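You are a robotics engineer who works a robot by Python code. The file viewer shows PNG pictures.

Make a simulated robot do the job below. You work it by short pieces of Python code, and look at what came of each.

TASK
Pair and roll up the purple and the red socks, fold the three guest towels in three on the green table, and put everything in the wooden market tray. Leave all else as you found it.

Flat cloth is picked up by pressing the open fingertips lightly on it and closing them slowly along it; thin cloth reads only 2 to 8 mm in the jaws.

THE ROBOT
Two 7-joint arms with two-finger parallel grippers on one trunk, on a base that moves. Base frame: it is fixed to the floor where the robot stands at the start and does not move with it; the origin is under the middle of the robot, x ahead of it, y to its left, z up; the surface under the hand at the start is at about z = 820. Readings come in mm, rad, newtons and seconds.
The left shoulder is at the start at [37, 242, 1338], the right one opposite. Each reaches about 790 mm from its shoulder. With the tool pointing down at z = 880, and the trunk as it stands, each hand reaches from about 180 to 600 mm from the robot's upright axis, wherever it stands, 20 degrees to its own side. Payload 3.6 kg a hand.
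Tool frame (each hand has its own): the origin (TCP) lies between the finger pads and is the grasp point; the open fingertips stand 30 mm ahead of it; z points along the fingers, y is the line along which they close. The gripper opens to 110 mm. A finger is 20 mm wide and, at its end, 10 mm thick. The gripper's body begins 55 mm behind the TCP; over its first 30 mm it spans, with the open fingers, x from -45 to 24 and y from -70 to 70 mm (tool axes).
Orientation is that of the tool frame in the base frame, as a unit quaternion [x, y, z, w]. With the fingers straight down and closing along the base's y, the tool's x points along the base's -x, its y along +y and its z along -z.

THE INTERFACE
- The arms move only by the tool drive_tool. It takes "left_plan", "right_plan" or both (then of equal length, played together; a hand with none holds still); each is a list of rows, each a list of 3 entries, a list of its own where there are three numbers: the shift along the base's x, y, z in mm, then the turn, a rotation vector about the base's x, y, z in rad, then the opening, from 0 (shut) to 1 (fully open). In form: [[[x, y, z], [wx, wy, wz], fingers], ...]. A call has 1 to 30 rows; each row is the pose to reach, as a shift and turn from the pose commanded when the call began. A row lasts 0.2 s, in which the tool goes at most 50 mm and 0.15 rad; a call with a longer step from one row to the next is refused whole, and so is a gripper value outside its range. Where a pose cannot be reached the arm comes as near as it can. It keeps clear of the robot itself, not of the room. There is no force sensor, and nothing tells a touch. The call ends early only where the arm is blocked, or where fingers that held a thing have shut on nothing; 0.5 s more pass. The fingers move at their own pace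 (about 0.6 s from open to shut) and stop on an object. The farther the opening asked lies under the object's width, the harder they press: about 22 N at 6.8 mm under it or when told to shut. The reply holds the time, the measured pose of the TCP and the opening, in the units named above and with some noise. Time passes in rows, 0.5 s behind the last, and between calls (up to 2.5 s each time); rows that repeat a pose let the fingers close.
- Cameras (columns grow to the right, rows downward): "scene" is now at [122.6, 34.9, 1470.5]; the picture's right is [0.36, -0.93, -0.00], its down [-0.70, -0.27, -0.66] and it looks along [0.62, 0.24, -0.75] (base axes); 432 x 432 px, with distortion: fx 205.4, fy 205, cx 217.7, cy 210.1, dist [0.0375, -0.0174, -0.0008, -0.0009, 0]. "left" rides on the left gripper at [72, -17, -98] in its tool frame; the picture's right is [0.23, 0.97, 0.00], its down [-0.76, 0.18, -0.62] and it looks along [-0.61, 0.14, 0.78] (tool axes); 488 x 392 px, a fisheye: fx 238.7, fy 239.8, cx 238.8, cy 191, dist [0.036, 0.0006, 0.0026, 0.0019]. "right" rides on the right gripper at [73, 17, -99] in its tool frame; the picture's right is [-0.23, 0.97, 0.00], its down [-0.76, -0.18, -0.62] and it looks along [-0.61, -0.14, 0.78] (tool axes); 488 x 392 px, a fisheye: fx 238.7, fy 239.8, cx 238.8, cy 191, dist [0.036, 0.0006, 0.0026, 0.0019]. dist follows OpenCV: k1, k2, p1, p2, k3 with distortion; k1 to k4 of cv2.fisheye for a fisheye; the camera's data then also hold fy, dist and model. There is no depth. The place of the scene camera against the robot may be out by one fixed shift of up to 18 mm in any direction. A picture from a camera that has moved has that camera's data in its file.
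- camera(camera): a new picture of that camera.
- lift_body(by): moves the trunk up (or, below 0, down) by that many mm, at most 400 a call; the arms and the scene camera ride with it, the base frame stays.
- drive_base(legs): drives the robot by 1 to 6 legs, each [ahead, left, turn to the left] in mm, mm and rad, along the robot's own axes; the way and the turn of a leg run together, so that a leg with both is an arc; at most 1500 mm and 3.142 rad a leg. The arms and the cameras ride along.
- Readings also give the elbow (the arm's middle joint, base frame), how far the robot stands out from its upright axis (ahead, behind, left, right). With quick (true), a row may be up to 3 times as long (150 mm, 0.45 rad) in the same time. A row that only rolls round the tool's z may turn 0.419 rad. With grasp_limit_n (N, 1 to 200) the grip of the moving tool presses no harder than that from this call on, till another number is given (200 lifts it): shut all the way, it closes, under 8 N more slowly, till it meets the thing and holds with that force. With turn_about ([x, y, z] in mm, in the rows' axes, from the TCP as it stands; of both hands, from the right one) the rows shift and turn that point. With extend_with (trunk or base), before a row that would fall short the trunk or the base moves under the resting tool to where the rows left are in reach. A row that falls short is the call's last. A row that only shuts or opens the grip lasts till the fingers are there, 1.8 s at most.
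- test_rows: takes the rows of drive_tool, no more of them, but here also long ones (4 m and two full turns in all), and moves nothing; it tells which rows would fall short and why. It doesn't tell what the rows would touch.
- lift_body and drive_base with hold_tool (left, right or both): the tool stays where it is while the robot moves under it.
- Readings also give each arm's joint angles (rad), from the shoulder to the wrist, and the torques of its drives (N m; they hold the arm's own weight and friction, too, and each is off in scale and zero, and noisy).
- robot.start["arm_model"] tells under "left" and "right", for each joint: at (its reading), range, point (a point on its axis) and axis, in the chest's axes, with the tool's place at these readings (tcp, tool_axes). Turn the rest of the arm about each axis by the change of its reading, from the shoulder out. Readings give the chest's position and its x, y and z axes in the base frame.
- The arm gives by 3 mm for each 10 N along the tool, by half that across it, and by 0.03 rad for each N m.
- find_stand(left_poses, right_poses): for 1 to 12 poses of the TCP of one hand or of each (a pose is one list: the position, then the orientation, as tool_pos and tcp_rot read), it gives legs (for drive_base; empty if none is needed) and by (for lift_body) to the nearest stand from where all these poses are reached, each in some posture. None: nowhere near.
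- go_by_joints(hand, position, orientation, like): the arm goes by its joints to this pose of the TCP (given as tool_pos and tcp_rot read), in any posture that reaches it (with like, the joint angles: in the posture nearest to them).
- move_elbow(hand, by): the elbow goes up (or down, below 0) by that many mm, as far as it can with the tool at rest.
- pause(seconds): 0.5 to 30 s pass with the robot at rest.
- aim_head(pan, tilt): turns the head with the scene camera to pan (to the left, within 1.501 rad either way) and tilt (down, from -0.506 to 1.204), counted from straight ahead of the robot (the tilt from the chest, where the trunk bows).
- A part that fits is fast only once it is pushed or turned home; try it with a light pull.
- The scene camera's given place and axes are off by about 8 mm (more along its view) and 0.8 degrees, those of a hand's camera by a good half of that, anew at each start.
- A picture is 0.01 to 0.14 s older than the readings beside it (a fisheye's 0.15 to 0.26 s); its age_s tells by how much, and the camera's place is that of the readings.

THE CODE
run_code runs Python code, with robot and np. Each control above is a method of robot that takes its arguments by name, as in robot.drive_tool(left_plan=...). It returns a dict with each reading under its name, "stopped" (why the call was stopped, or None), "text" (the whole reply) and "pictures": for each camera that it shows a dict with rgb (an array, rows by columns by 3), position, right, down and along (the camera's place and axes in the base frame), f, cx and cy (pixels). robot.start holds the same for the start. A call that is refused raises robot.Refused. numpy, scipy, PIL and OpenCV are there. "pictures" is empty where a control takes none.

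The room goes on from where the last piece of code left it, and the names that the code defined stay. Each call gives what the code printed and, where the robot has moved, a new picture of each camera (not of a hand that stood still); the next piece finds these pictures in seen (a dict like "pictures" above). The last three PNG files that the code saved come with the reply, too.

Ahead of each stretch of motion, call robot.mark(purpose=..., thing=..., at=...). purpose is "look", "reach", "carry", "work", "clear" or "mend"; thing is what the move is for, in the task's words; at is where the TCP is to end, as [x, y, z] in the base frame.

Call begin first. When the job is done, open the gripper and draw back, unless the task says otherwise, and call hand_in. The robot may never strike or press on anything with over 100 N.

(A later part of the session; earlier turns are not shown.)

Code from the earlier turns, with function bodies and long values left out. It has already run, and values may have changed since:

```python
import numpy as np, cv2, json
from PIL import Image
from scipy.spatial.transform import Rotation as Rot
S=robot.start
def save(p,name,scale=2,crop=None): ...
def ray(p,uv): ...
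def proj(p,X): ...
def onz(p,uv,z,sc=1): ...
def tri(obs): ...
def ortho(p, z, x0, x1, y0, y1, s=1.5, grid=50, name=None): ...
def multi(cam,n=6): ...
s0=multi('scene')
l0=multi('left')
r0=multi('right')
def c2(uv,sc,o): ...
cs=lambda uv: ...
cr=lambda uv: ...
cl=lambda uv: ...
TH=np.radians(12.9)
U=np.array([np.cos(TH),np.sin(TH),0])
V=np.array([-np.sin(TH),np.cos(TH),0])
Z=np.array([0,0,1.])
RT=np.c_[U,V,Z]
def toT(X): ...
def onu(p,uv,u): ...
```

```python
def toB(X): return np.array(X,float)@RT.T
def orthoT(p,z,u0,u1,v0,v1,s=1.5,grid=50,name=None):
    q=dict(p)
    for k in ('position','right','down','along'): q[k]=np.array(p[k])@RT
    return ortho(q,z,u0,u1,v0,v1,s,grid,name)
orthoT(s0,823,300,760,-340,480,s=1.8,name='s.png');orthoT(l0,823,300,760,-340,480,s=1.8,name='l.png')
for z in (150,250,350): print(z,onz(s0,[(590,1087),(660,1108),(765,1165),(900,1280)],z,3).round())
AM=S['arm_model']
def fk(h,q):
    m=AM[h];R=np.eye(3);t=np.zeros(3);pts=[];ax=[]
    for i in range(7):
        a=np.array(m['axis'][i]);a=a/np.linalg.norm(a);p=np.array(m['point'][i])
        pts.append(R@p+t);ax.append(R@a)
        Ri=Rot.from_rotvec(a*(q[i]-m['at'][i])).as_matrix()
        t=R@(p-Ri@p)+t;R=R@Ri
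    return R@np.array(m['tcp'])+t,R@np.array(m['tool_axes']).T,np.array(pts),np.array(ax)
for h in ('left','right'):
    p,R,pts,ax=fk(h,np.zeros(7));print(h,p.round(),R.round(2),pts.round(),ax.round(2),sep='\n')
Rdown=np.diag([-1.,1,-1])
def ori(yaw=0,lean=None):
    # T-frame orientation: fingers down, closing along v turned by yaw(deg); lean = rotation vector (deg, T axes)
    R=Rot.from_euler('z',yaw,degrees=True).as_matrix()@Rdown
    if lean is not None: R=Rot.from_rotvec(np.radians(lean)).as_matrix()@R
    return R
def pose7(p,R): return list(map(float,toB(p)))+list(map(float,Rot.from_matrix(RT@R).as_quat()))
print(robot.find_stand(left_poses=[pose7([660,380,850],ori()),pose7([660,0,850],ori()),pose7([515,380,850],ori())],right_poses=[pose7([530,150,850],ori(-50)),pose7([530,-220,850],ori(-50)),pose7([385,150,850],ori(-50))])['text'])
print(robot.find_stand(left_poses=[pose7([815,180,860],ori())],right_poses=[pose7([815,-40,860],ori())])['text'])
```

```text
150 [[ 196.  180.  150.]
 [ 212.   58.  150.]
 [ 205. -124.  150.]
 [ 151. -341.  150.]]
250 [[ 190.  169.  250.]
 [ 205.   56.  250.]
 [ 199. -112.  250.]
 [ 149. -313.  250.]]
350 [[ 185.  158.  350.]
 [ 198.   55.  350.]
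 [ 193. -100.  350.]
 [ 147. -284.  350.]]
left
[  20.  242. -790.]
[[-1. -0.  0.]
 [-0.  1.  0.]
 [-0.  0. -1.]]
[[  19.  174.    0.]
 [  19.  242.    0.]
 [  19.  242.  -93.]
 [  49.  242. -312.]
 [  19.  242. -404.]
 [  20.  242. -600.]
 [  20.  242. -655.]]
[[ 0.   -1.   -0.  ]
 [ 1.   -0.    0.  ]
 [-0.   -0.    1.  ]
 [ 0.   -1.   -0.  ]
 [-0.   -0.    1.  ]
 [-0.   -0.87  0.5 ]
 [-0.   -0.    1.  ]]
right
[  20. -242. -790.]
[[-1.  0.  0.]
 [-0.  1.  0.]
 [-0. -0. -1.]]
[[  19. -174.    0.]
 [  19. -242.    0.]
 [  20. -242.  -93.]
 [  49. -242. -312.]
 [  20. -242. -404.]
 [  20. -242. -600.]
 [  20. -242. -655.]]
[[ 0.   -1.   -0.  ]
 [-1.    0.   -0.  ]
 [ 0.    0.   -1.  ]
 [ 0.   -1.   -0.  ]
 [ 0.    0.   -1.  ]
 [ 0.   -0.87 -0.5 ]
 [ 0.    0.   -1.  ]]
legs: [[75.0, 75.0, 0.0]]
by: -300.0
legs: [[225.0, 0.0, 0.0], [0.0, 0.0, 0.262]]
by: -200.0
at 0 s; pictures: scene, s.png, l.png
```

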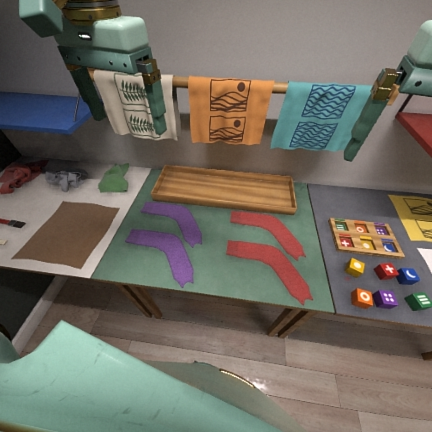

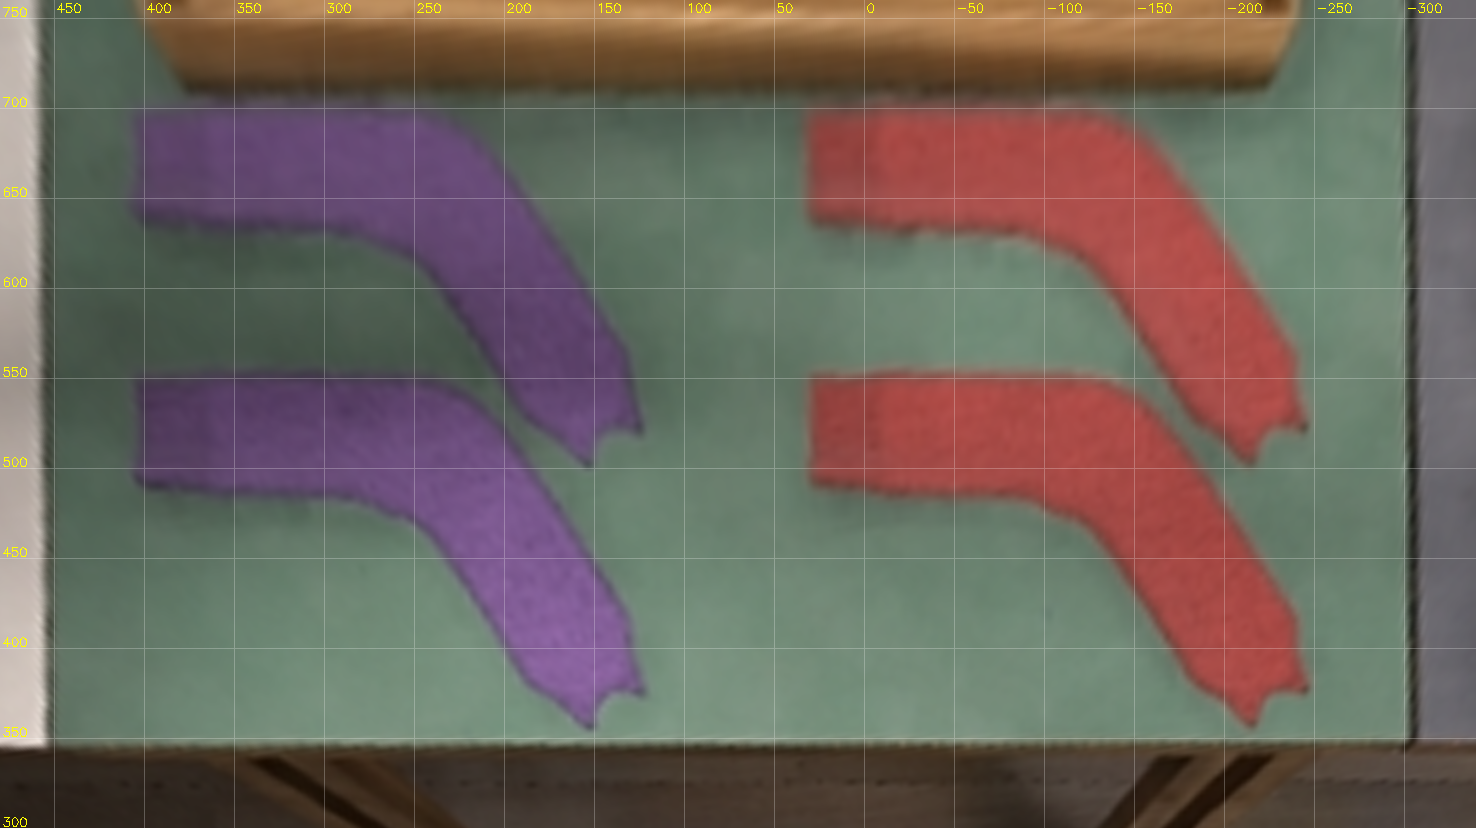

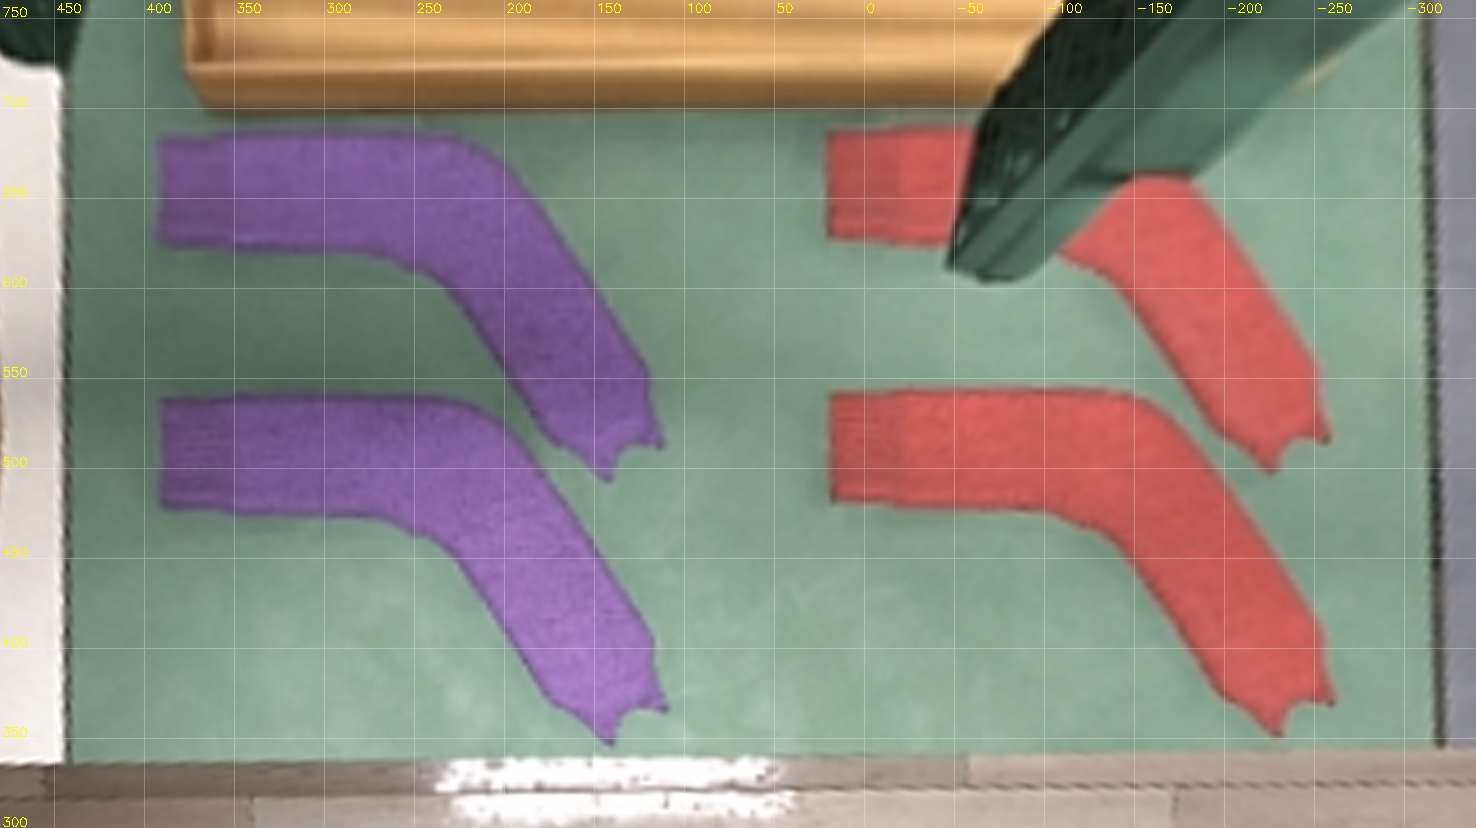

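```python
print('skirting',toT(onz(s0,[(205,833),(70,1050)],0,3)),toT(onz(l0,[(1000,90),(1010,10)],0,2.5)))
print('blue shelf',tri([(s0,(213,392),3),(l0,(1019,540),2.5)]),toT(tri([(s0,(213,392),3),(l0,(1019,540),2.5)])[0]))
X,e=tri([(s0,cs((1630,335)),1),(l0,cl((222,450)),1)]);print('red shelf',toT(X),e)
LIM={h:np.array(AM[h]['range']) for h in AM}
from scipy.optimize import least_squares
def ik(h,p,R,q0,w=0.02):
    def f(q):
        P,Q,_,_=fk(h,q)
        return np.r_[(P-p)/100,Rot.from_matrix(Q@R.T).as_rotvec()*2,w*(q-q0)]
    r=least_squares(f,np.clip(q0,LIM[h][:,0]+.03,LIM[h][:,1]-.03),bounds=(LIM[h][:,0]+.02,LIM[h][:,1]-.02))
    e=f(r.x);return r.x,np.linalg.norm(e[:3])*100,np.degrees(np.linalg.norm(e[3:6])/2)
def chain(h,poses,base,dz,q0=None,bow=0.046,show=True):
    c=np.array([base[0]+19,base[1],1338.7+dz]);C=Rot.from_rotvec([0,bow,0]).as_matrix()
    q=np.array(AM[h]['at'] if q0 is None else q0)
    for p,R in poses:
        for k in range(3): q,ep,er=ik(h,C.T@(np.array(p)-c),C.T@R,q)
        if show: print(h[0],np.round(p),q.round(2),'err',round(ep,1),round(er,1),'elbow',(C@fk(h,q)[2][3]+c).round())
    return q
def tilt(yaw,t):
    # closing line along rolling direction d; t>0: wrist leans ahead along d
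    d=np.array([-np.sin(np.radians(yaw)),np.cos(np.radians(yaw)),0]);return ori(yaw,np.cross(Z,d)*t)
for base,dz in (((90,330),-150),):
    chain('left',[([520,500,1100],ori()),([655,375,950],ori()),([655,375,850],ori()),([510,375,850],ori())],base,dz)
    chain('right',[([520,200,1100],ori(-20)),([540,150,950],ori(-57)),([540,150,850],ori(-57)),([390,150,850],ori(-57)),([390,150,850],tilt(-57,-40)),([450,190,850],tilt(-57,40)),([500,230,850],tilt(-20,-40)),([510,270,850],tilt(0,40)),([510,330,850],tilt(0,-40)),([510,390,850],tilt(0,40))],base,dz)
```

```text
skirting [[ 605.7 1178.1    0. ]
 [ 160.4 1167.9    0. ]] [[ 274.8 1167.5    0. ]
 [  69.6 1158.7    0. ]]
blue shelf (array([ 506.6,  642.4, 1167.6]), [2.1, 2.1]) [ 637.2  513.1 1167.6]
red shelf [ 914.5 -492.8 1146.3] [0.3, 0.3]
l [ 520  500 1100] [ 2.06  0.68 -1.81  1.84  2.5  -1.85  1.69] err 0.0 0.0 elbow [ 367.  746. 1293.]
l [655 375 950] [ 1.64  0.07 -1.84  0.92  2.25 -1.65  1.32] err 0.0 0.0 elbow [ 442.  565. 1189.]
l [655 375 850] [ 1.45 -0.01 -1.88  0.73  2.12 -1.48  1.18] err 0.0 0.0 elbow [ 434.  540. 1129.]
l [510 375 850] [ 1.57  0.26 -2.    1.63  1.88 -1.34  1.77] err 0.0 0.0 elbow [ 436.  626. 1163.]
r [ 520  200 1100] [ 1.93  0.58 -1.64  1.8  -1.94  1.97 -2.23] err 0.0 0.0 elbow [ 392.  -59. 1270.]
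r [540 150 950] [ 1.57  0.7  -1.66  1.8  -2.17  1.76 -1.59] err 0.0 0.0 elbow [ 385.  -92. 1174.]
r [540 150 850] [ 1.37  0.66 -1.71  1.69 -2.27  1.57 -1.53] err 0.0 0.0 elbow [ 384.  -80. 1120.]
r [390 150 850] [ 1.28  0.85 -1.77  2.27 -2.54  1.65 -1.15] err 0.0 0.0 elbow [ 341. -127. 1108.]
r [390 150 850] [-0.33  0.77 -0.24  2.43 -2.84  1.19 -1.82] err 11.7 7.3 elbow [  70. -123.  964.]
r [450 190 850] [ 1.18  0.33 -1.56  1.41 -2.67  2.62 -2.06] err 0.0 0.0 elbow [ 405.   16. 1060.]
r [500 230 850] [ 0.48  0.67 -0.78  1.96 -2.46  1.3  -2.33] err 0.0 0.0 elbow [256. -89. 963.]
r [510 270 850] [ 1.41 -0.08 -1.96  1.23 -2.64  2.32 -2.62] err 0.0 0.0 elbow [ 428.  141. 1115.]
r [510 330 850] [ 0.75  0.43 -1.03  1.68 -2.3   1.35 -2.61] err 0.0 0.0 elbow [331. -19. 974.]
r [510 390 850] [ 1.29 -0.38 -1.81  0.84 -2.84  2.4  -2.79] err 16.7 4.6 elbow [ 391.  231. 1092.]
at 0 s; pictures: none, as the robot has not moved
```

```python
st=S
def upd(r):
    global st
    st=r
    if r.get('stopped'): print('STOPPED',r['stopped'])
    return r
def baseT():
    x,y,h=st['robot x, y, heading'];return toT([x,y,0])[:2],round(float(h-TH),4)
def drive_to(u,v,**k):
    x,y,h=st['robot x, y, heading'];d=toB([u,v,0])[:2]-[x,y];th=TH-h
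    if abs(th)<0.012: th=0.
    a=h+th/2;d=np.array([[np.cos(a),np.sin(a)],[-np.sin(a),np.cos(a)]])@d/np.sinc(th/2/np.pi)
    return upd(robot.drive_base(legs=[[float(d[0]),float(d[1]),float(th)]],**k))
def mark(purpose,thing,p): robot.mark(purpose=purpose,thing=thing,at=[float(round(x,1)) for x in toB(p)])
mark('reach','purple socks',[655,370,850])
r=drive_to(90,330);print(r['text'])
r=upd(robot.lift_body(by=-150));print(r['text'])
r=upd(robot.aim_head(pan=-0.1,tilt=0.85));print(r['text'],baseT())
```

```text
t: 3.2
left_tool_pos: [325.0, 701.6, 1350.6]
left_tcp_rot: [-0.115, 0.993, -0.003, 0.0]
left_opening: 110.0
left_joint angles: [2.386, 0.97, -1.874, 1.881, 2.859, -2.199, 1.677]
left_joint torques: [13.11, -4.28, 4.0, -1.53, 0.01, -0.03, 0.05]
left_elbow: [88.9, 857.2, 1470.1]
right_tool_pos: [425.5, 324.8, 1366.2]
right_tcp_rot: [-0.116, 0.993, 0.0, 0.002]
right_opening: 110.0
right_joint angles: [2.194, 0.508, -1.606, 1.709, -1.791, 2.162, -2.663]
right_joint torques: [13.64, -0.35, 5.74, -2.32, 0.15, -0.24, -0.09]
right_elbow: [370.1, 48.0, 1492.9]
trunk travel left (down, up): [-452.0, 311.0]
robot x, y, heading: [12.0, 344.2, 0.225]
stands out: [450.0, 310.0, 560.0, 430.0]
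chest position: [33.4, 347.4, 1338.4]
chest axes: [[0.9733, 0.2247, -0.0462], [-0.2249, 0.9744, 0.0004], [0.0451, 0.01, 0.9989]]
head pan, tilt: [0.367, 0.848]
t: 5.6
left_tool_pos: [330.4, 704.5, 1195.1]
left_tcp_rot: [-0.117, 0.993, -0.007, -0.005]
left_opening: 110.0
left_joint angles: [2.882, 0.908, -2.347, 1.988, 2.859, -1.895, 1.419]
left_joint torques: [10.13, -4.91, 3.68, -2.1, -0.06, 0.05, 0.04]
left_elbow: [79.0, 846.0, 1369.9]
right_tool_pos: [424.2, 325.0, 1217.6]
right_tcp_rot: [-0.116, 0.993, -0.001, 0.003]
right_opening: 110.0
right_joint angles: [2.356, 0.546, -1.614, 1.838, -1.689, 2.103, -2.545]
right_joint torques: [11.48, -0.58, 5.18, -2.59, -0.02, -0.37, -0.06]
right_elbow: [393.0, 41.9, 1353.9]
trunk travel left (down, up): [-302.0, 461.0]
robot x, y, heading: [11.9, 344.2, 0.225]
stands out: [450.0, 310.0, 550.0, 440.0]
chest position: [67.1, 355.7, 1189.6]
chest axes: [[0.9641, 0.2226, -0.1446], [-0.2249, 0.9744, 0.0001], [0.1409, 0.0324, 0.9895]]
head pan, tilt: [0.367, 0.848]
t: 6.9
left_tool_pos: [331.5, 704.9, 1194.0]
left_tcp_rot: [-0.117, 0.993, -0.007, -0.006]
left_opening: 110.0
left_joint angles: [2.88, 0.908, -2.347, 1.988, 2.857, -1.895, 1.419]
left_joint torques: [10.67, -5.36, 3.7, -2.14, 0.06, -0.01, 0.05]
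left_elbow: [79.0, 846.0, 1369.9]
right_tool_pos: [425.5, 325.3, 1216.8]
right_tcp_rot: [-0.116, 0.993, -0.001, 0.002]
right_opening: 110.0
right_joint angles: [2.354, 0.546, -1.614, 1.838, -1.689, 2.103, -2.545]
right_joint torques: [12.23, -0.53, 5.28, -2.18, 0.17, -0.24, -0.16]
right_elbow: [393.0, 41.9, 1353.2]
trunk travel left (down, up): [-302.0, 461.0]
robot x, y, heading: [12.0, 344.2, 0.225]
stands out: [450.0, 310.0, 550.0, 440.0]
chest position: [68.2, 356.1, 1189.3]
chest axes: [[0.964, 0.2225, -0.1455], [-0.2249, 0.9744, -0.0001], [0.1418, 0.0328, 0.9894]]
head pan, tilt: [-0.099, 0.848] (array([ 88.5, 332.8]), -0.0001)
at 7 s; pictures: scene, right, left
```

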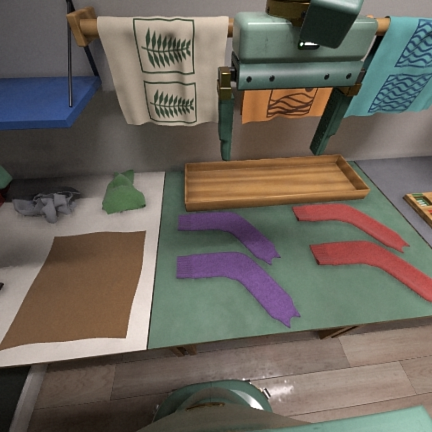

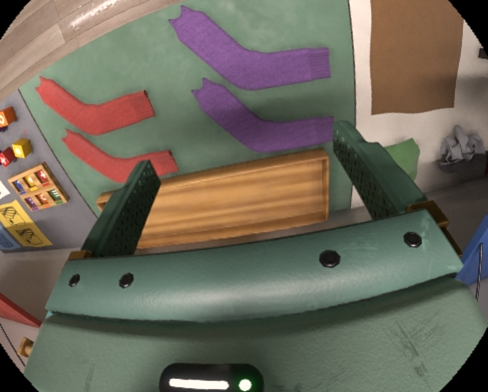

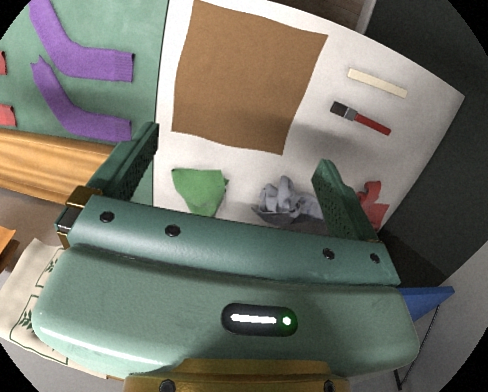

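```python
s1=multi('scene');l1=multi('left');r1=multi('right')
views={'s0':s0,'l0':l0,'r0':r0,'s1':s1,'l1':l1,'r1':r1}
CAL={'s':np.zeros(6),'l':np.zeros(6),'r':np.zeros(6)}
def cal(p,c,x=None):
    x=CAL[c] if x is None else x
    A=np.c_[p['right'],p['down'],p['along']];A=Rot.from_matrix(A).as_matrix();B=A@Rot.from_rotvec(x[3:]).as_matrix()
    q=dict(p);q['position']=p['position']+A@x[:3];q['right'],q['down'],q['along']=B.T;return q
feat={'pnc':(510,392),'pfc':(657,392),'pnt':(365,135),'pft':(510,135),'rnc':(513,22),'rfc':(660,22),'rnt':(365,-235),'rft':(512,-235),'pnh':(500,220),'rnh':(503,-150)}
def chroma(im):
    im=im.astype(np.float32)+8;return np.clip((np.log(im[...,0]/im[...,1])+0.05)*4,-.6,.8)
def patch(p,z,u,v,h,s=2): return orthoT(p,z,u-h,u+h,v-h,v+h,s,0)
rows=[]
for n,p in views.items():
    rows.append(np.hstack([cv2.resize(patch(p,823,u,v,60),(150,150)) for u,v in feat.values()]))
Image.fromarray(np.vstack(rows)).save('s.png')
save(s1,'r.png',3)
```

```text
at 7 s; pictures: s.png, r.png
```

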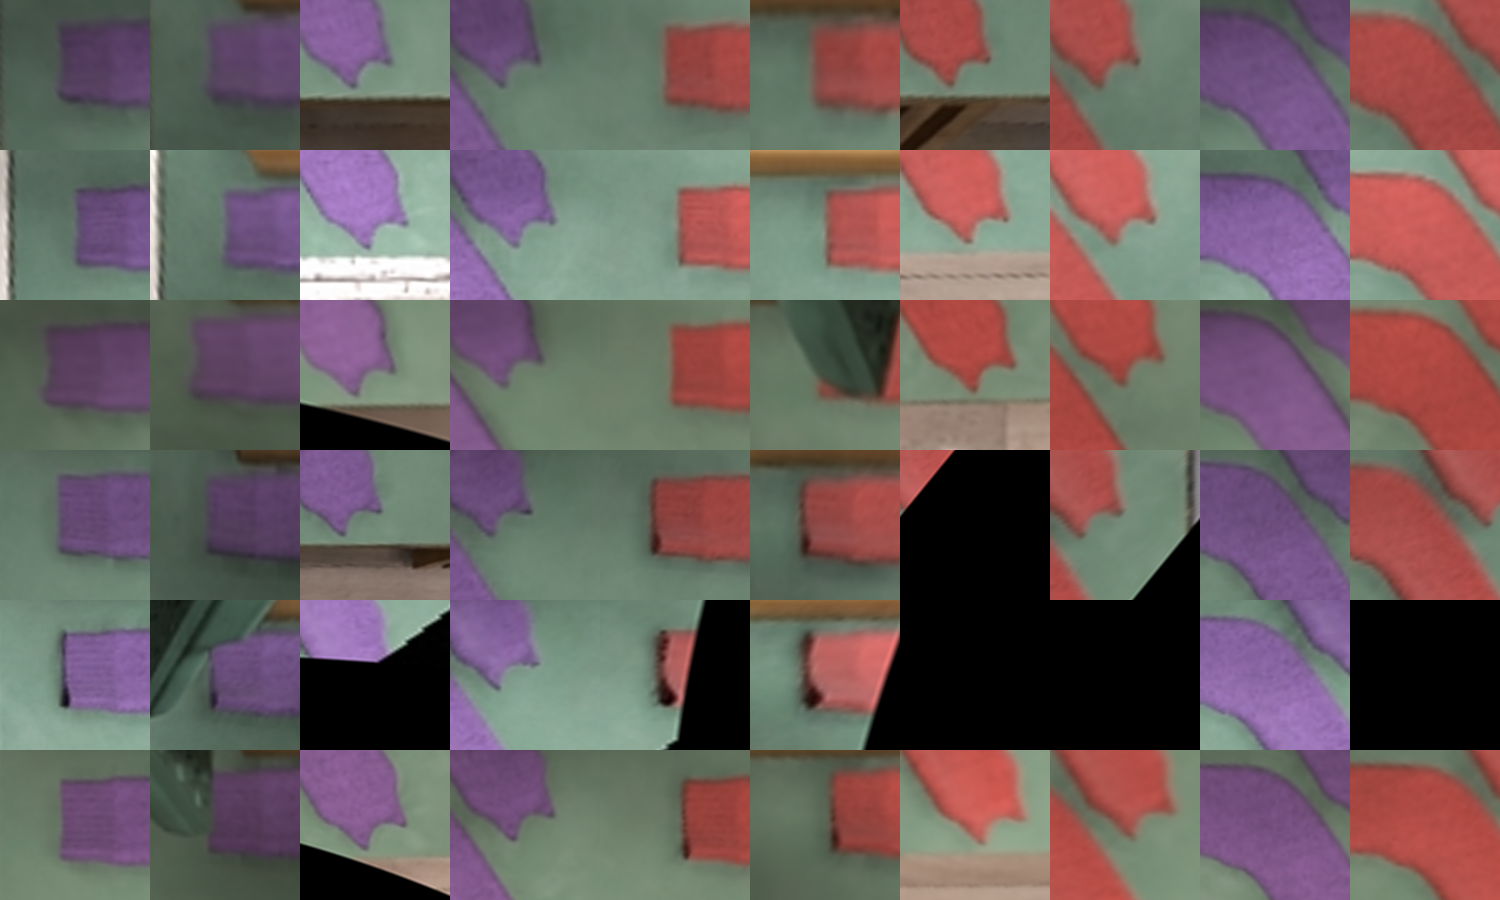

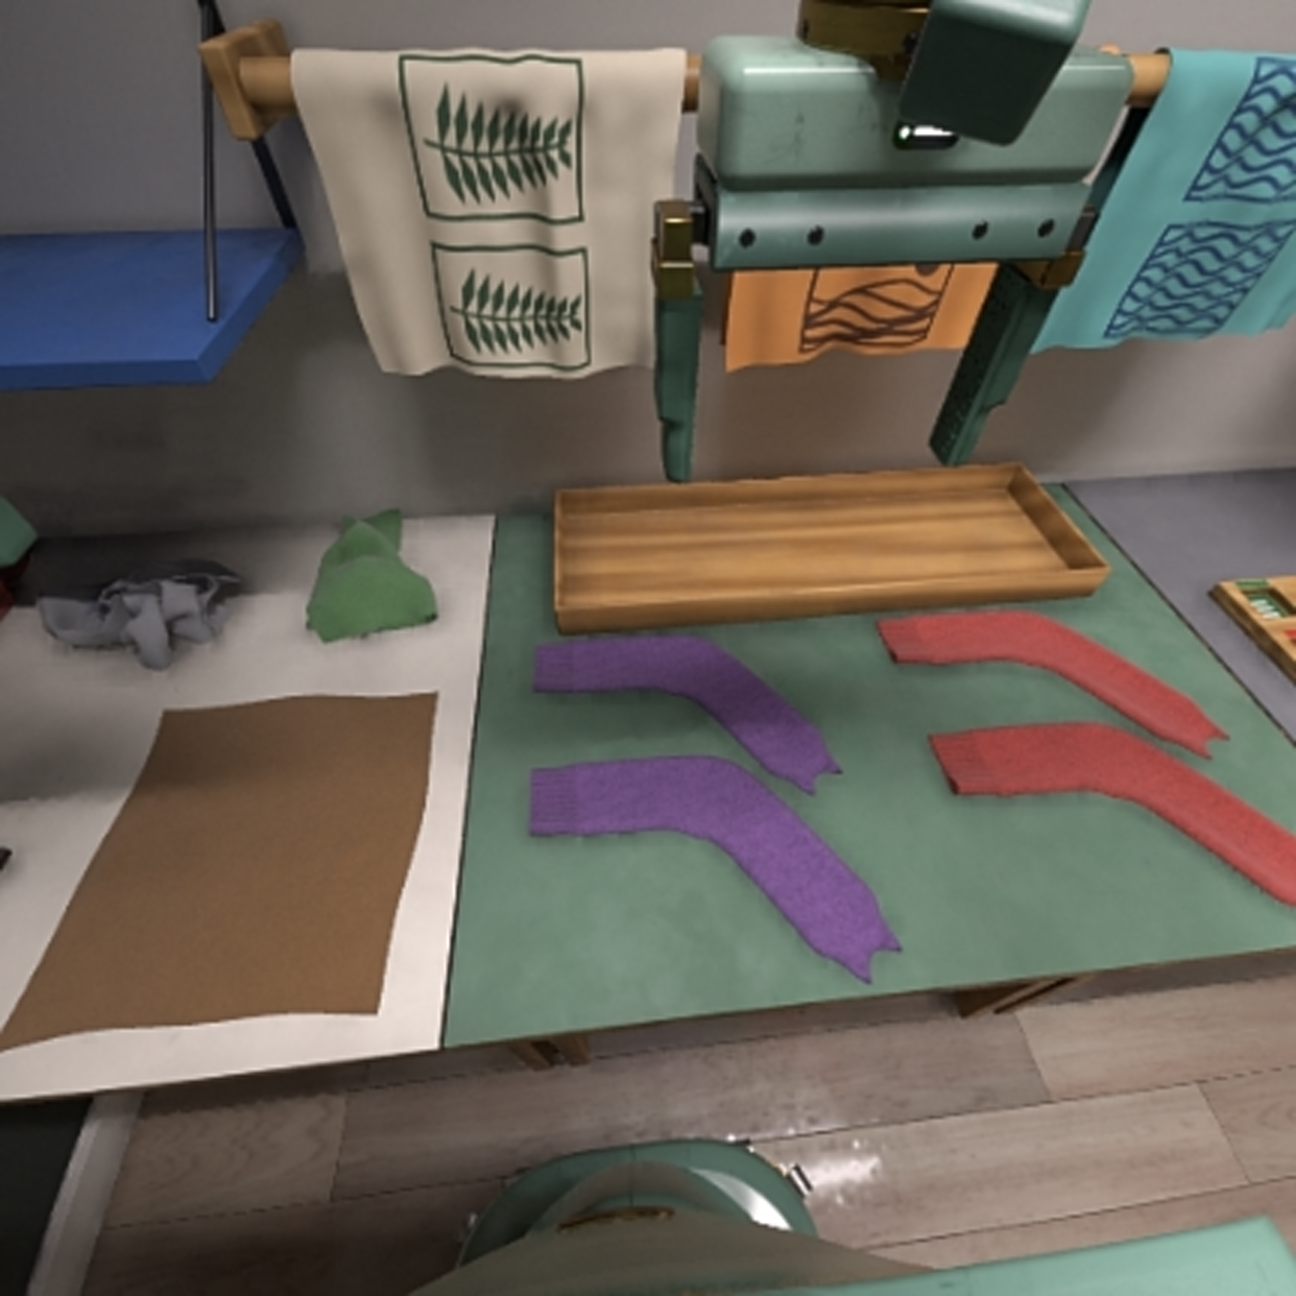

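```python
bad={('r0','rfc'),('r0','pnt'),('s1','rnt'),('s1','rft'),('l1','pfc'),('l1','pnt'),('l1','rnc'),('l1','rnt'),('l1','rft'),('l1','rnh'),('r1','pnt'),('l1','rfc'),('l0','pnt'),('r0','rnh')}
bad-={('r0','pnt'),('l0','pnt'),('r1','pnt')}
def match(zs,ref='s0'):
    obs=[]
    for k,(u,v) in feat.items():
        du=12 if k.endswith('t') else 0
        h=26 if k.endswith('t') else 42
        T=chroma(patch(cal(views[ref],ref[0]),zs,u+du+6,v+6,h))
        for n,p in views.items():
            if (n,k) in bad: continue
            q=cal(p,n[0]);I=chroma(patch(q,zs,u+du+6,v+6,h+30))
            m=cv2.matchTemplate(I,T,cv2.TM_CCOEFF_NORMED);_,mx,_,(c,r)=cv2.minMaxLoc(m)
            X=[u+du+6-(r-60)/2,v+6-(c-60)/2,zs]
            if mx>0.85: obs.append((n,k,proj(q,toB(X))[0],mx))
    return obs
def ba(obs,extra=None):
    ks=list(feat);vs=list(views)
    def unpack(x): return {c:x[6*i:6*i+6] for i,c in enumerate('slr')},x[18],x[19:19+2*len(ks)].reshape(-1,2),x[19+2*len(ks):].reshape(-1,6)
    def f(x):
        C,z,P,D=unpack(x);res=[]
        cams={n:cal(cal(views[n],n[0],C[n[0]]),n[0],D[i]) for i,n in enumerate(vs)}
        for n,k,uv,_ in obs: res+=list((proj(cams[n],toB([*P[ks.index(k)],z]))[0]-uv)/0.4)
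        res+=list(C['s']/[9,9,12,.01,.01,.01]);res+=list(C['l']/[3,3,4,.006,.006,.006]);res+=list(C['r']/[3,3,4,.006,.006,.006])
        res+=list((D/[1.5,1.5,1.5,.002,.002,.002]).ravel())
        if extra: res+=list(extra(C,cams))
        return np.array(res)
    x0=np.r_[np.zeros(18),825,np.array(list(feat.values()),float).ravel(),np.zeros(6*len(vs))]
    r=least_squares(f,x0,loss='soft_l1',x_scale='jac');C,z,P,D=unpack(r.x)
    cov=np.linalg.inv(r.jac.T@r.jac)
    print('z',z.round(1),'+-',np.sqrt(cov[18,18]).round(1),'rms',np.sqrt(np.mean(f(r.x)[:2*len(obs)]**2)).round(2),len(obs))
    for c in C: print(c,C[c][:3].round(1),np.degrees(C[c][3:]).round(2))
    return C,z
zs=825
for it in range(2):
    obs=match(zs);C,zs=ba(obs);CAL.update(C)
# show predicted finger corners
def fingers(h,r):
    p=np.array(r[h+'_tool_pos']);R=Rot.from_quat(r[h+'_tcp_rot']).as_matrix();o=r[h+'_opening']/2
    return np.array([p+R@[x,s*(o+y),30] for s in(-1,1) for x,y in((-10,0),(10,0),(10,10),(-10,10))])
def show(p,X,name,sc=4,crop=None):
    im=p['rgb'];o=(0,0)
    if crop: im=im[crop[1]:crop[3],crop[0]:crop[2]];o=crop[:2]
    im=cv2.resize(np.ascontiguousarray(im),None,fx=sc,fy=sc,interpolation=cv2.INTER_CUBIC)
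    for uv in proj(p,X): cv2.circle(im,tuple(int(round(a)) for a in (uv-o+.5)*sc-.5),3,(255,255,0),-1)
    Image.fromarray(im).save(name)
show(cal(s1,'s'),fingers('right',st),'s.png',8,(200,110,350,180))
show(cal(r1,'r'),fingers('right',st),'r.png',5,(100,100,400,220))
show(cal(l1,'l'),fingers('left',st),'l.png',5,(100,100,400,220))
```

```text
z 814.2 +- 6.3 rms 0.59 49
s [  7.7  -3.7 -12.4] [-0.49  0.41 -0.46]
l [ 1.7  3.2 -3.9] [-0.29 -0.18  0.08]
r [ 0.3 -4.5 18.6] [ 0.16 -0.27 -0.06]
z 813.8 +- 6.3 rms 0.49 49
s [  9.9  -4.5 -11.7] [-0.55  0.31 -0.45]
l [ 1.9  2.9 -4.1] [-0.35 -0.26  0.06]
r [ 0.2 -4.4 18.3] [ 0.14 -0.36 -0.13]
at 7 s; pictures: s.png, r.png, l.png
```

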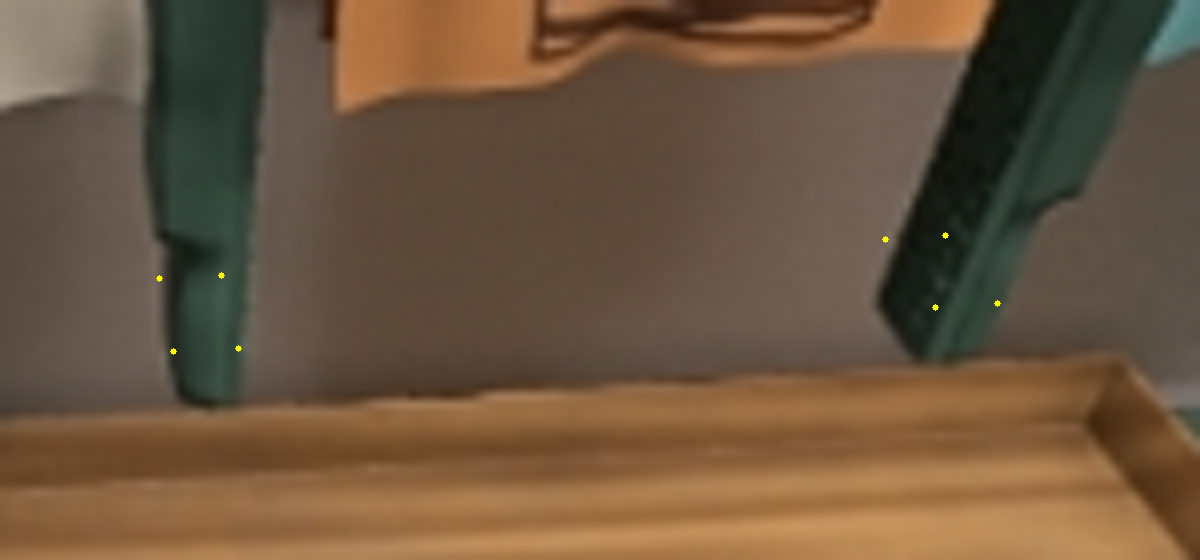

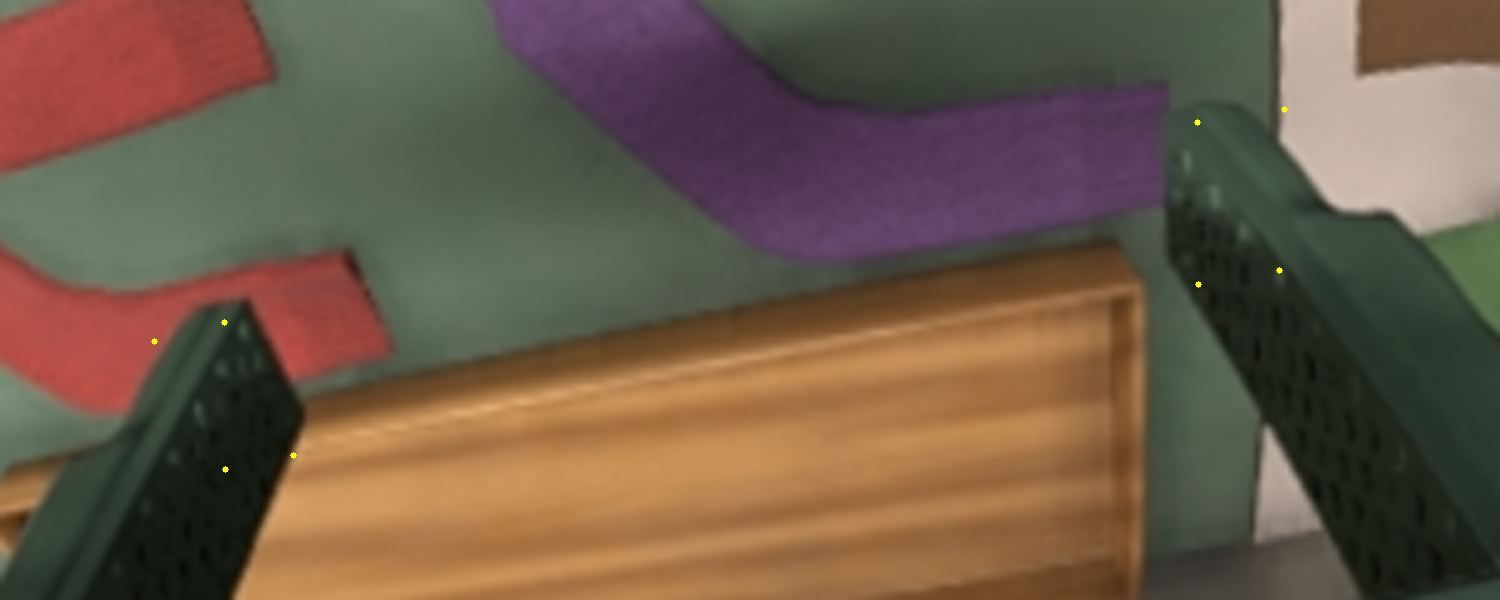

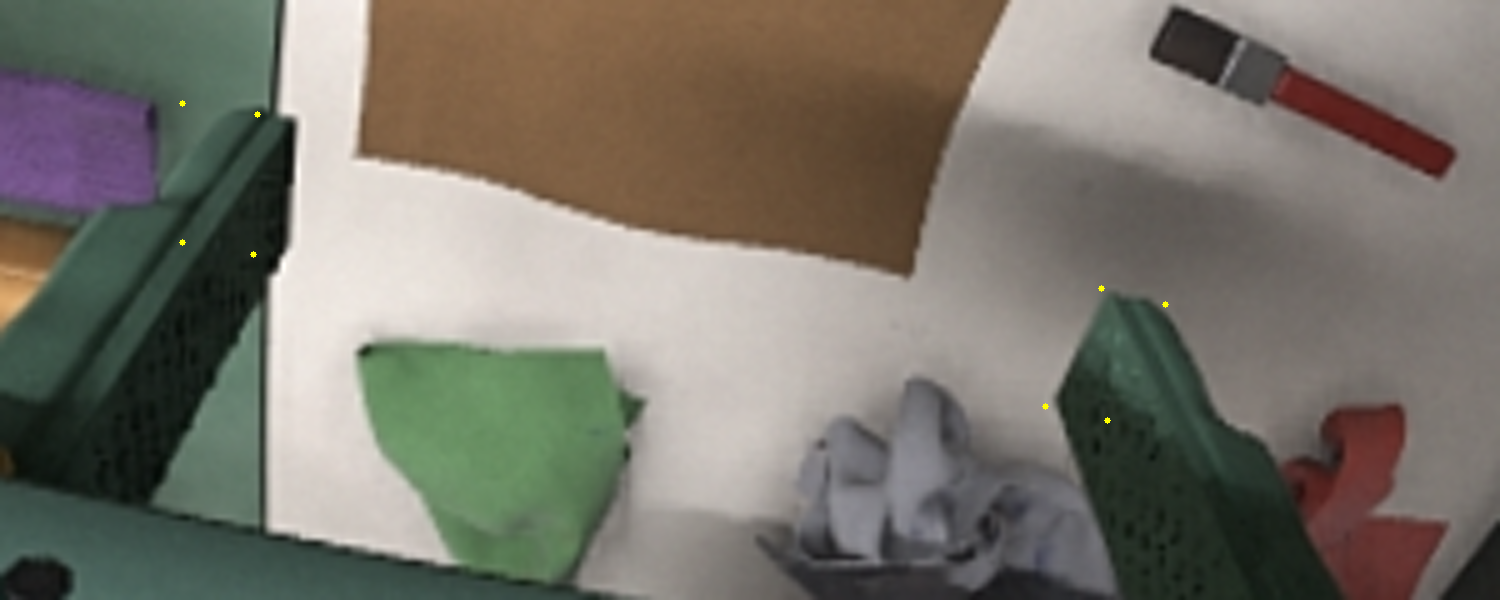

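```python
def toolpose(r,h): return np.array(r[h+'_tool_pos']),Rot.from_quat(r[h+'_tcp_rot']).as_matrix()
st1=st
TP={'r1':toolpose(st1,'right'),'l1':toolpose(st1,'left'),'s1r':toolpose(st1,'right'),'s0l':toolpose(S,'left'),'s0r':toolpose(S,'right')}
fo=[('r1','r1',(10,-55,30),c2((245,299),5,(100,100))),('r1','r1',(-10,-55,30),c2((304,413),5,(100,100))),('r1','r1',(10,55,30),c2((1170,118),5,(100,100))),('r1','r1',(-10,55,30),c2((1167,258),5,(100,100))),
('l1','l1',(10,-55,30),c2((295,120),5,(100,100))),('l1','l1',(-10,-55,30),c2((289,248),5,(100,100))),('l1','l1',(10,55,30),c2((1113,295),5,(100,100))),('l1','l1',(-10,55,30),c2((1057,398),5,(100,100))),
('s1','s1r',(10,55,30),c2((238,404),8,(200,110))),('s1','s1r',(10,-55,30),c2((920,362),8,(200,110))),('s1','s1r',(-10,-55,30),c2((878,303),8,(200,110)))]
so=[('r1','r1',i,c2(uv,2.5,(0,0))) for i,uv in enumerate([(186,701),(316,701),(825,647),(1031,599)])]+[('l1','l1',i,c2(uv,2.5,(0,0))) for i,uv in enumerate([(267,542),(431,577),(820,635),(937,645)])]+[('s1','s1r',3-i,c2(uv,3,(0,0))) for i,uv in enumerate([(746,237),(816,235),(980,229),(1046,228)])]+[('s0','s0l',3-i,c2(uv,3,(0,0))) for i,uv in enumerate([(199,168),(237,175),(333,188),(375,195)])]+[('s0','s0r',3,c2((1254,250),3,(0,0)))]
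CAL={c:np.zeros(7) for c in 'slr'}
def cal(p,c,x=None):
    x=CAL[c] if x is None else x
    A=np.c_[p['right'],p['down'],p['along']];A=Rot.from_matrix(A).as_matrix();B=A@Rot.from_rotvec(x[3:6]).as_matrix()
    q=dict(p);q['position']=p['position']+A@x[:3];q['right'],q['down'],q['along']=B.T
    if len(x)>6: q['f']=p['f']*(1+x[6]);q['fy']=p['fy']*(1+x[6])
    return q
def ba(obs,fs=0.01):
    ks=list(feat);vs=list(views);n0=21
    def unpack(x): return {c:x[7*i:7*i+7] for i,c in enumerate('slr')},x[n0],x[n0+1:n0+5],x[n0+5:n0+5+2*len(ks)].reshape(-1,2),x[n0+5+2*len(ks):].reshape(-1,6)
    def f(x,v=False):
        C,z,sc,P,D=unpack(x);res=[]
        c0={n:cal(views[n],n[0],C[n[0]]) for n in vs}
        cams={n:cal(c0[n],n[0],D[i]) for i,n in enumerate(vs)}
        for n,k,uv,_ in obs: res+=list((proj(cams[n],toB([*P[ks.index(k)],z]))[0]-uv)/0.4)
        scr=np.array([[sc[0],y,sc[1]] for y in(-sc[3],-sc[2],sc[2],sc[3])])
        for n,t,X,uv in fo+so:
            X=scr[X] if isinstance(X,int) else np.array(X);p,R=TP[t]
            e=proj(c0[n],p+R@X)[0]-uv;res+=list(e/(2.0 if n[0]=='s' else 1.0))
            if v: print(n,X.round(),e.round(1))
        res+=list(C['s']/[9,9,12,.01,.01,.01,fs]);res+=list(C['l']/[3,3,4,.006,.006,.006,fs]);res+=list(C['r']/[3,3,4,.006,.006,.006,fs])
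        res+=list((D/[2,2,2,.003,.003,.003]).ravel())
        return np.array(res)
    x0=np.r_[np.zeros(21),825,24,-62,28,52,np.array(list(feat.values()),float).ravel(),np.zeros(6*len(vs))]
    r=least_squares(f,x0,loss='soft_l1',x_scale='jac');C,z,sc,P,D=unpack(r.x)
    cov=np.linalg.inv(r.jac.T@r.jac)
    print('z',z.round(1),'+-',np.sqrt(cov[n0,n0]).round(1),'rms',np.sqrt(np.mean(f(r.x,True)[:2*len(obs)]**2)).round(2),len(obs),sc.round(1),'cost',r.cost)
    for c in C: print(c,C[c][:3].round(1),np.degrees(C[c][3:6]).round(2),C[c][6].round(4))
    print(D[:,:3].round(1))
    return C,z
C,zs=ba(obs);CAL.update(C)
```

```text
r1 [ 10 -55  30] [-0.3 -0.8]
r1 [-10 -55  30] [0.7 2.1]
r1 [10 55 30] [-0.6 -2.2]
r1 [-10  55  30] [0.7 0.7]
l1 [ 10 -55  30] [ 0.  -0.6]
l1 [-10 -55  30] [-0.2  0.8]
l1 [10 55 30] [-0.7 -1. ]
l1 [-10  55  30] [-0.6  1.2]
s1 [10 55 30] [-0.1 -0.6]
s1 [ 10 -55  30] [-0.  -0.1]
s1 [-10 -55  30] [-0.8 -1.5]
r1 [ 22. -46. -61.] [0.3 0. ]
r1 [ 22. -25. -61.] [0.  0.1]
r1 [ 22.  25. -61.] [-0.4 -0. ]
r1 [ 22.  46. -61.] [ 0.2 -0. ]
l1 [ 22. -46. -61.] [-0.1  0.5]
l1 [ 22. -25. -61.] [-0.   0.1]
l1 [ 22.  25. -61.] [ 0.6 -0.4]
l1 [ 22.  46. -61.] [-0.1 -0.3]
s1 [ 22.  46. -61.] [-0.9 -0.6]
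s1 [ 22.  25. -61.] [-0.9 -0.5]
s1 [ 22. -25. -61.] [-0.1 -0.2]
s1 [ 22. -46. -61.] [ 0.1 -0.6]
s0 [ 22.  46. -61.] [0.1 0.8]
s0 [ 22.  25. -61.] [-0.1  0.3]
s0 [ 22. -25. -61.] [0.4 0.7]
s0 [ 22. -46. -61.] [0.6 0.5]
s0 [ 22.  46. -61.] [1.7 1. ]
z 823.6 +- 3.3 rms 0.49 49 [ 21.9 -61.5  25.1  45.7] cost 27.157885060596
s [  9.4 -11.7 -16.7] [-0.68  0.43 -0.68] -0.0001
l [-0.9  3.1 -8.9] [-0.55 -0.31 -0.2 ] -0.0031
r [ 0.4 -0.7 10.7] [ 0.03 -0.26 -0.33] 0.0025
[[-0.4  0.3 -0.3]
 [ 1.9  1.8  0.5]
 [ 0.2  0.5  0.1]
 [ 0.9  0.2  0.5]
 [ 0.5 -0.5 -0.6]
 [-1.6 -0.4  0. ]]
at 7 s; pictures: none, as the robot has not moved
```

```python
a=orthoT(cal(s1,'s'),824,320,740,80,460,s=2,grid=20);b=orthoT(cal(r1,'r'),824,320,740,80,460,s=2,grid=20)
Image.fromarray(np.hstack([a,b])).save('s.png')
a=orthoT(cal(s0,'s'),824,320,740,-320,60,s=2,grid=20);b=orthoT(cal(l0,'l'),824,320,740,-320,60,s=2,grid=20)
Image.fromarray(np.hstack([a,b])).save('r.png')
```

```text
at 7 s; pictures: s.png, r.png
```

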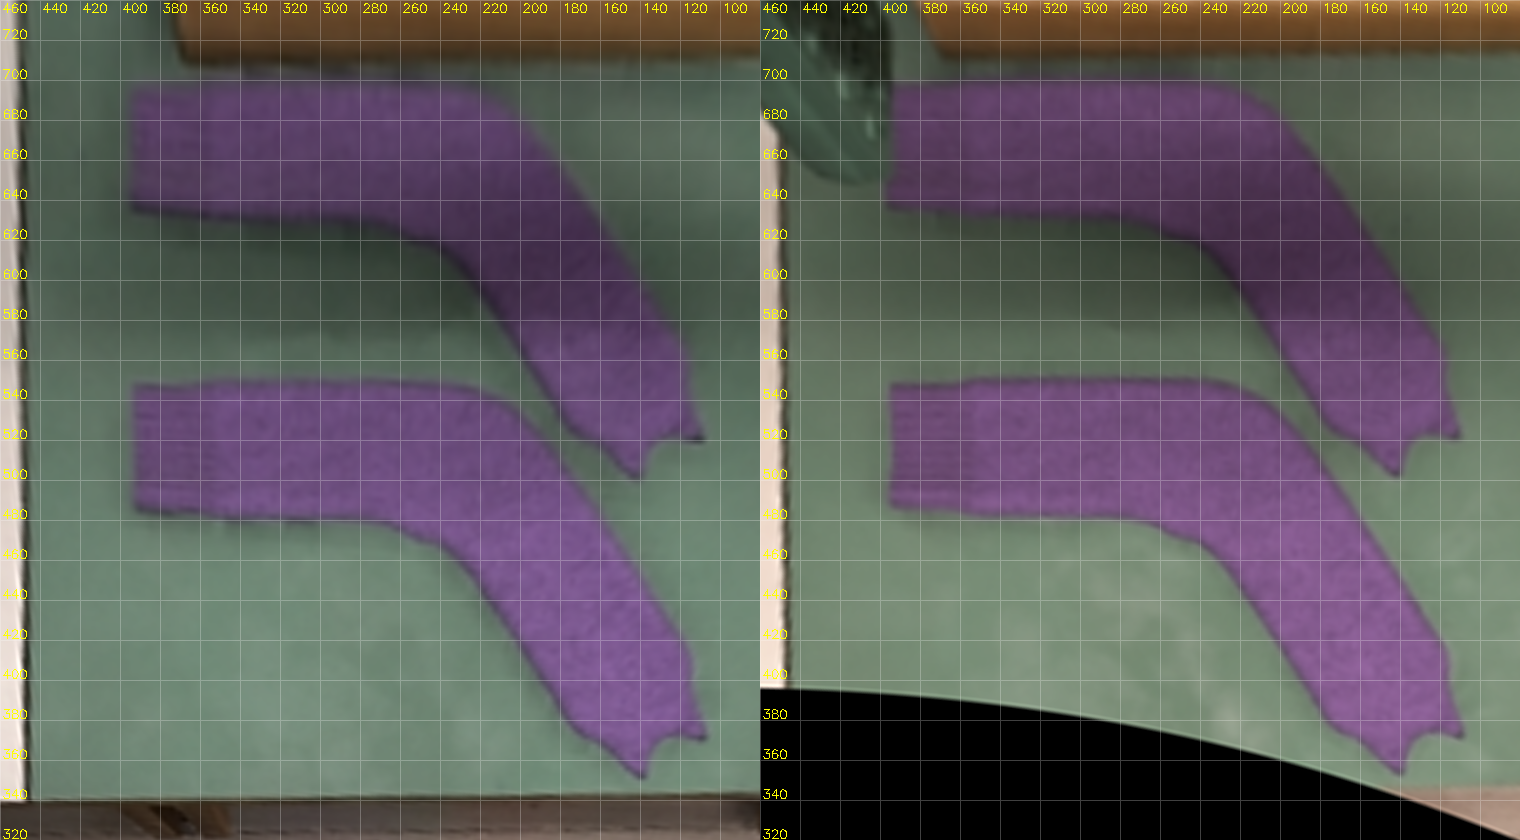

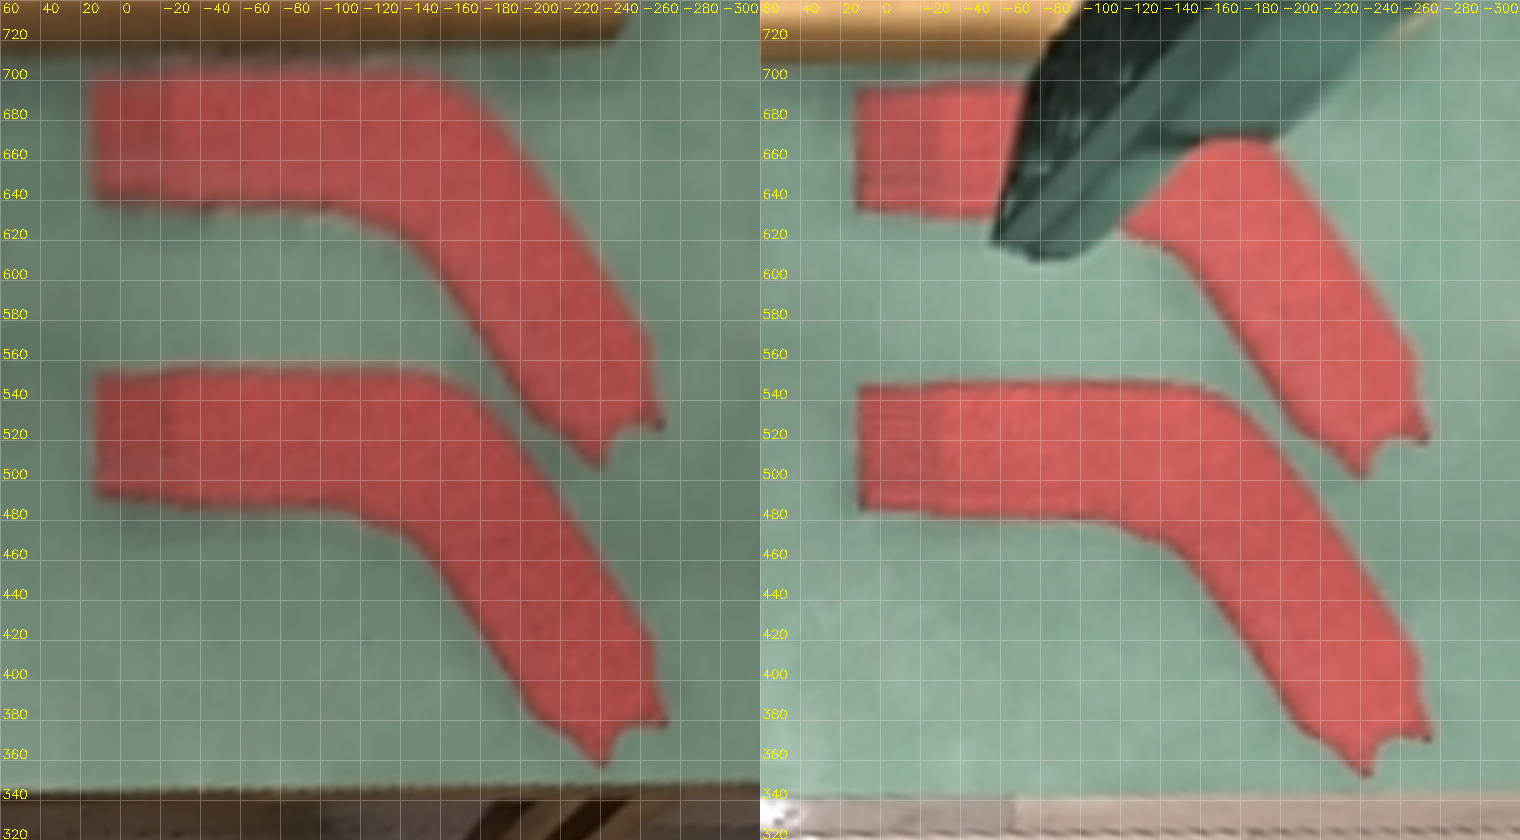

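```python
from scipy.interpolate import PchipInterpolator
CMD={};OPEN={'left':110.,'right':110.}
def meas(h,r=None):
    p,R=toolpose(r or st,h);return p@RT,RT.T@R
def sync():
    for h in('left','right'): CMD[h]=meas(h)
sync()
def rows_for(h,wps):
    # wps: (pos T, R T, opening mm, rows); None keeps the last value
    p0,R0=CMD[h];P=[p0];W=[np.zeros(3)];O=[OPEN[h]];T=[0];R=R0
    for p,Rn,o,n in wps:
        P.append(P[-1] if p is None else np.array(p,float));R=R if Rn is None else Rn
        W.append(Rot.from_matrix(R@R0.T).as_rotvec());O.append(O[-1] if o is None else o);T.append(T[-1]+n)
    t=np.arange(1,T[-1]+1);Tp=[-1]+T+[T[-1]+1]
    pad=lambda A:[A[0]]+A+[A[-1]]
    p=PchipInterpolator(Tp,np.array(pad(P)))(t);w=PchipInterpolator(Tp,np.array(pad(W)))(t);o=np.interp(t,T,O)
    return [[list(map(float,RT@(a-p0))),list(map(float,RT@b)),float(np.clip(c/110,0,1))] for a,b,c in zip(p,w,o)]
def steps(rows):
    P=np.array([[0,0,0]]+[r[0] for r in rows]);Q=Rot.from_rotvec([[0,0,0]]+[r[1] for r in rows])
    return np.linalg.norm(np.diff(P,axis=0),axis=1).max().round(1),(Q[1:]*Q[:-1].inv()).magnitude().max().round(3)
def rep():
    for h in('left','right'):
        p,R=meas(h);print(h,'at',p.round(1),'err',(p-CMD[h][0]).round(1),np.degrees(Rot.from_matrix(R@CMD[h][1].T).as_rotvec()).round(1),'open',st[h+'_opening'],'q',np.round(st[h+'_joint angles'],2),'elb',toT(st[h+'_elbow']).round())
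def go(left=None,right=None,test=False,quiet=False,**k):
    pl={h:rows_for(h,w) for h,w in(('left',left),('right',right)) if w}
    n=max(len(r) for r in pl.values())
    for h in pl: pl[h]+=[pl[h][-1]]*(n-len(pl[h]))
    a={h+'_plan':r for h,r in pl.items()}
    if test:
        print(n,{h:steps(r) for h,r in pl.items()},robot.test_rows(**a)['text']);return
    r=upd(robot.drive_tool(**a,**k))
    for h,rw in pl.items():
        CMD[h]=(CMD[h][0]+np.array(rw[-1][0])@RT,Rot.from_rotvec(np.array(rw[-1][1])@RT).as_matrix()@CMD[h][1]);OPEN[h]=rw[-1][2]*110
    if not quiet or r['stopped']: rep()
    if r['stopped']: print(r['text']);raise RuntimeError('stopped')
    return r
L=[([520,460,1020],ori(),70,8),([666,352,880],ori(),45,8)]
Rr=[([525,180,1020],ori(-32),70,8),([552,152,880],ori(-55),45,8)]
go(L,Rr,test=True)
mark('reach','purple socks',[666,352,880])
go(L,Rr);print(st['left_joint torques'],st['right_joint torques'])
```

```text
16 {'left': (np.float64(38.9), np.float64(0.004)), 'right': (np.float64(33.9), np.float64(0.094))} every row is in reach
left at [666.2 351.6 880.7] err [ 0.2 -0.4  0.7] [0.3 0.2 0.1] open 45.0 q [ 1.69 -0.   -2.01  0.94  2.23 -1.44  1.32] elb [ 476.  547. 1167.]
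right at [551.6 151.7 879.8] err [-0.4 -0.3 -0.2] [0.1 0.1 0. ] open 45.0 q [ 1.62  0.71 -1.83  1.85 -2.18  1.53 -1.45] elb [ 419.  -91. 1156.]
[22.41, -0.78, 3.32, -1.07, 0.14, -0.08, 0.02] [15.0, 0.51, 6.4, 1.42, 0.17, -0.24, -0.13]
at 11 s; pictures: scene, right, left
```

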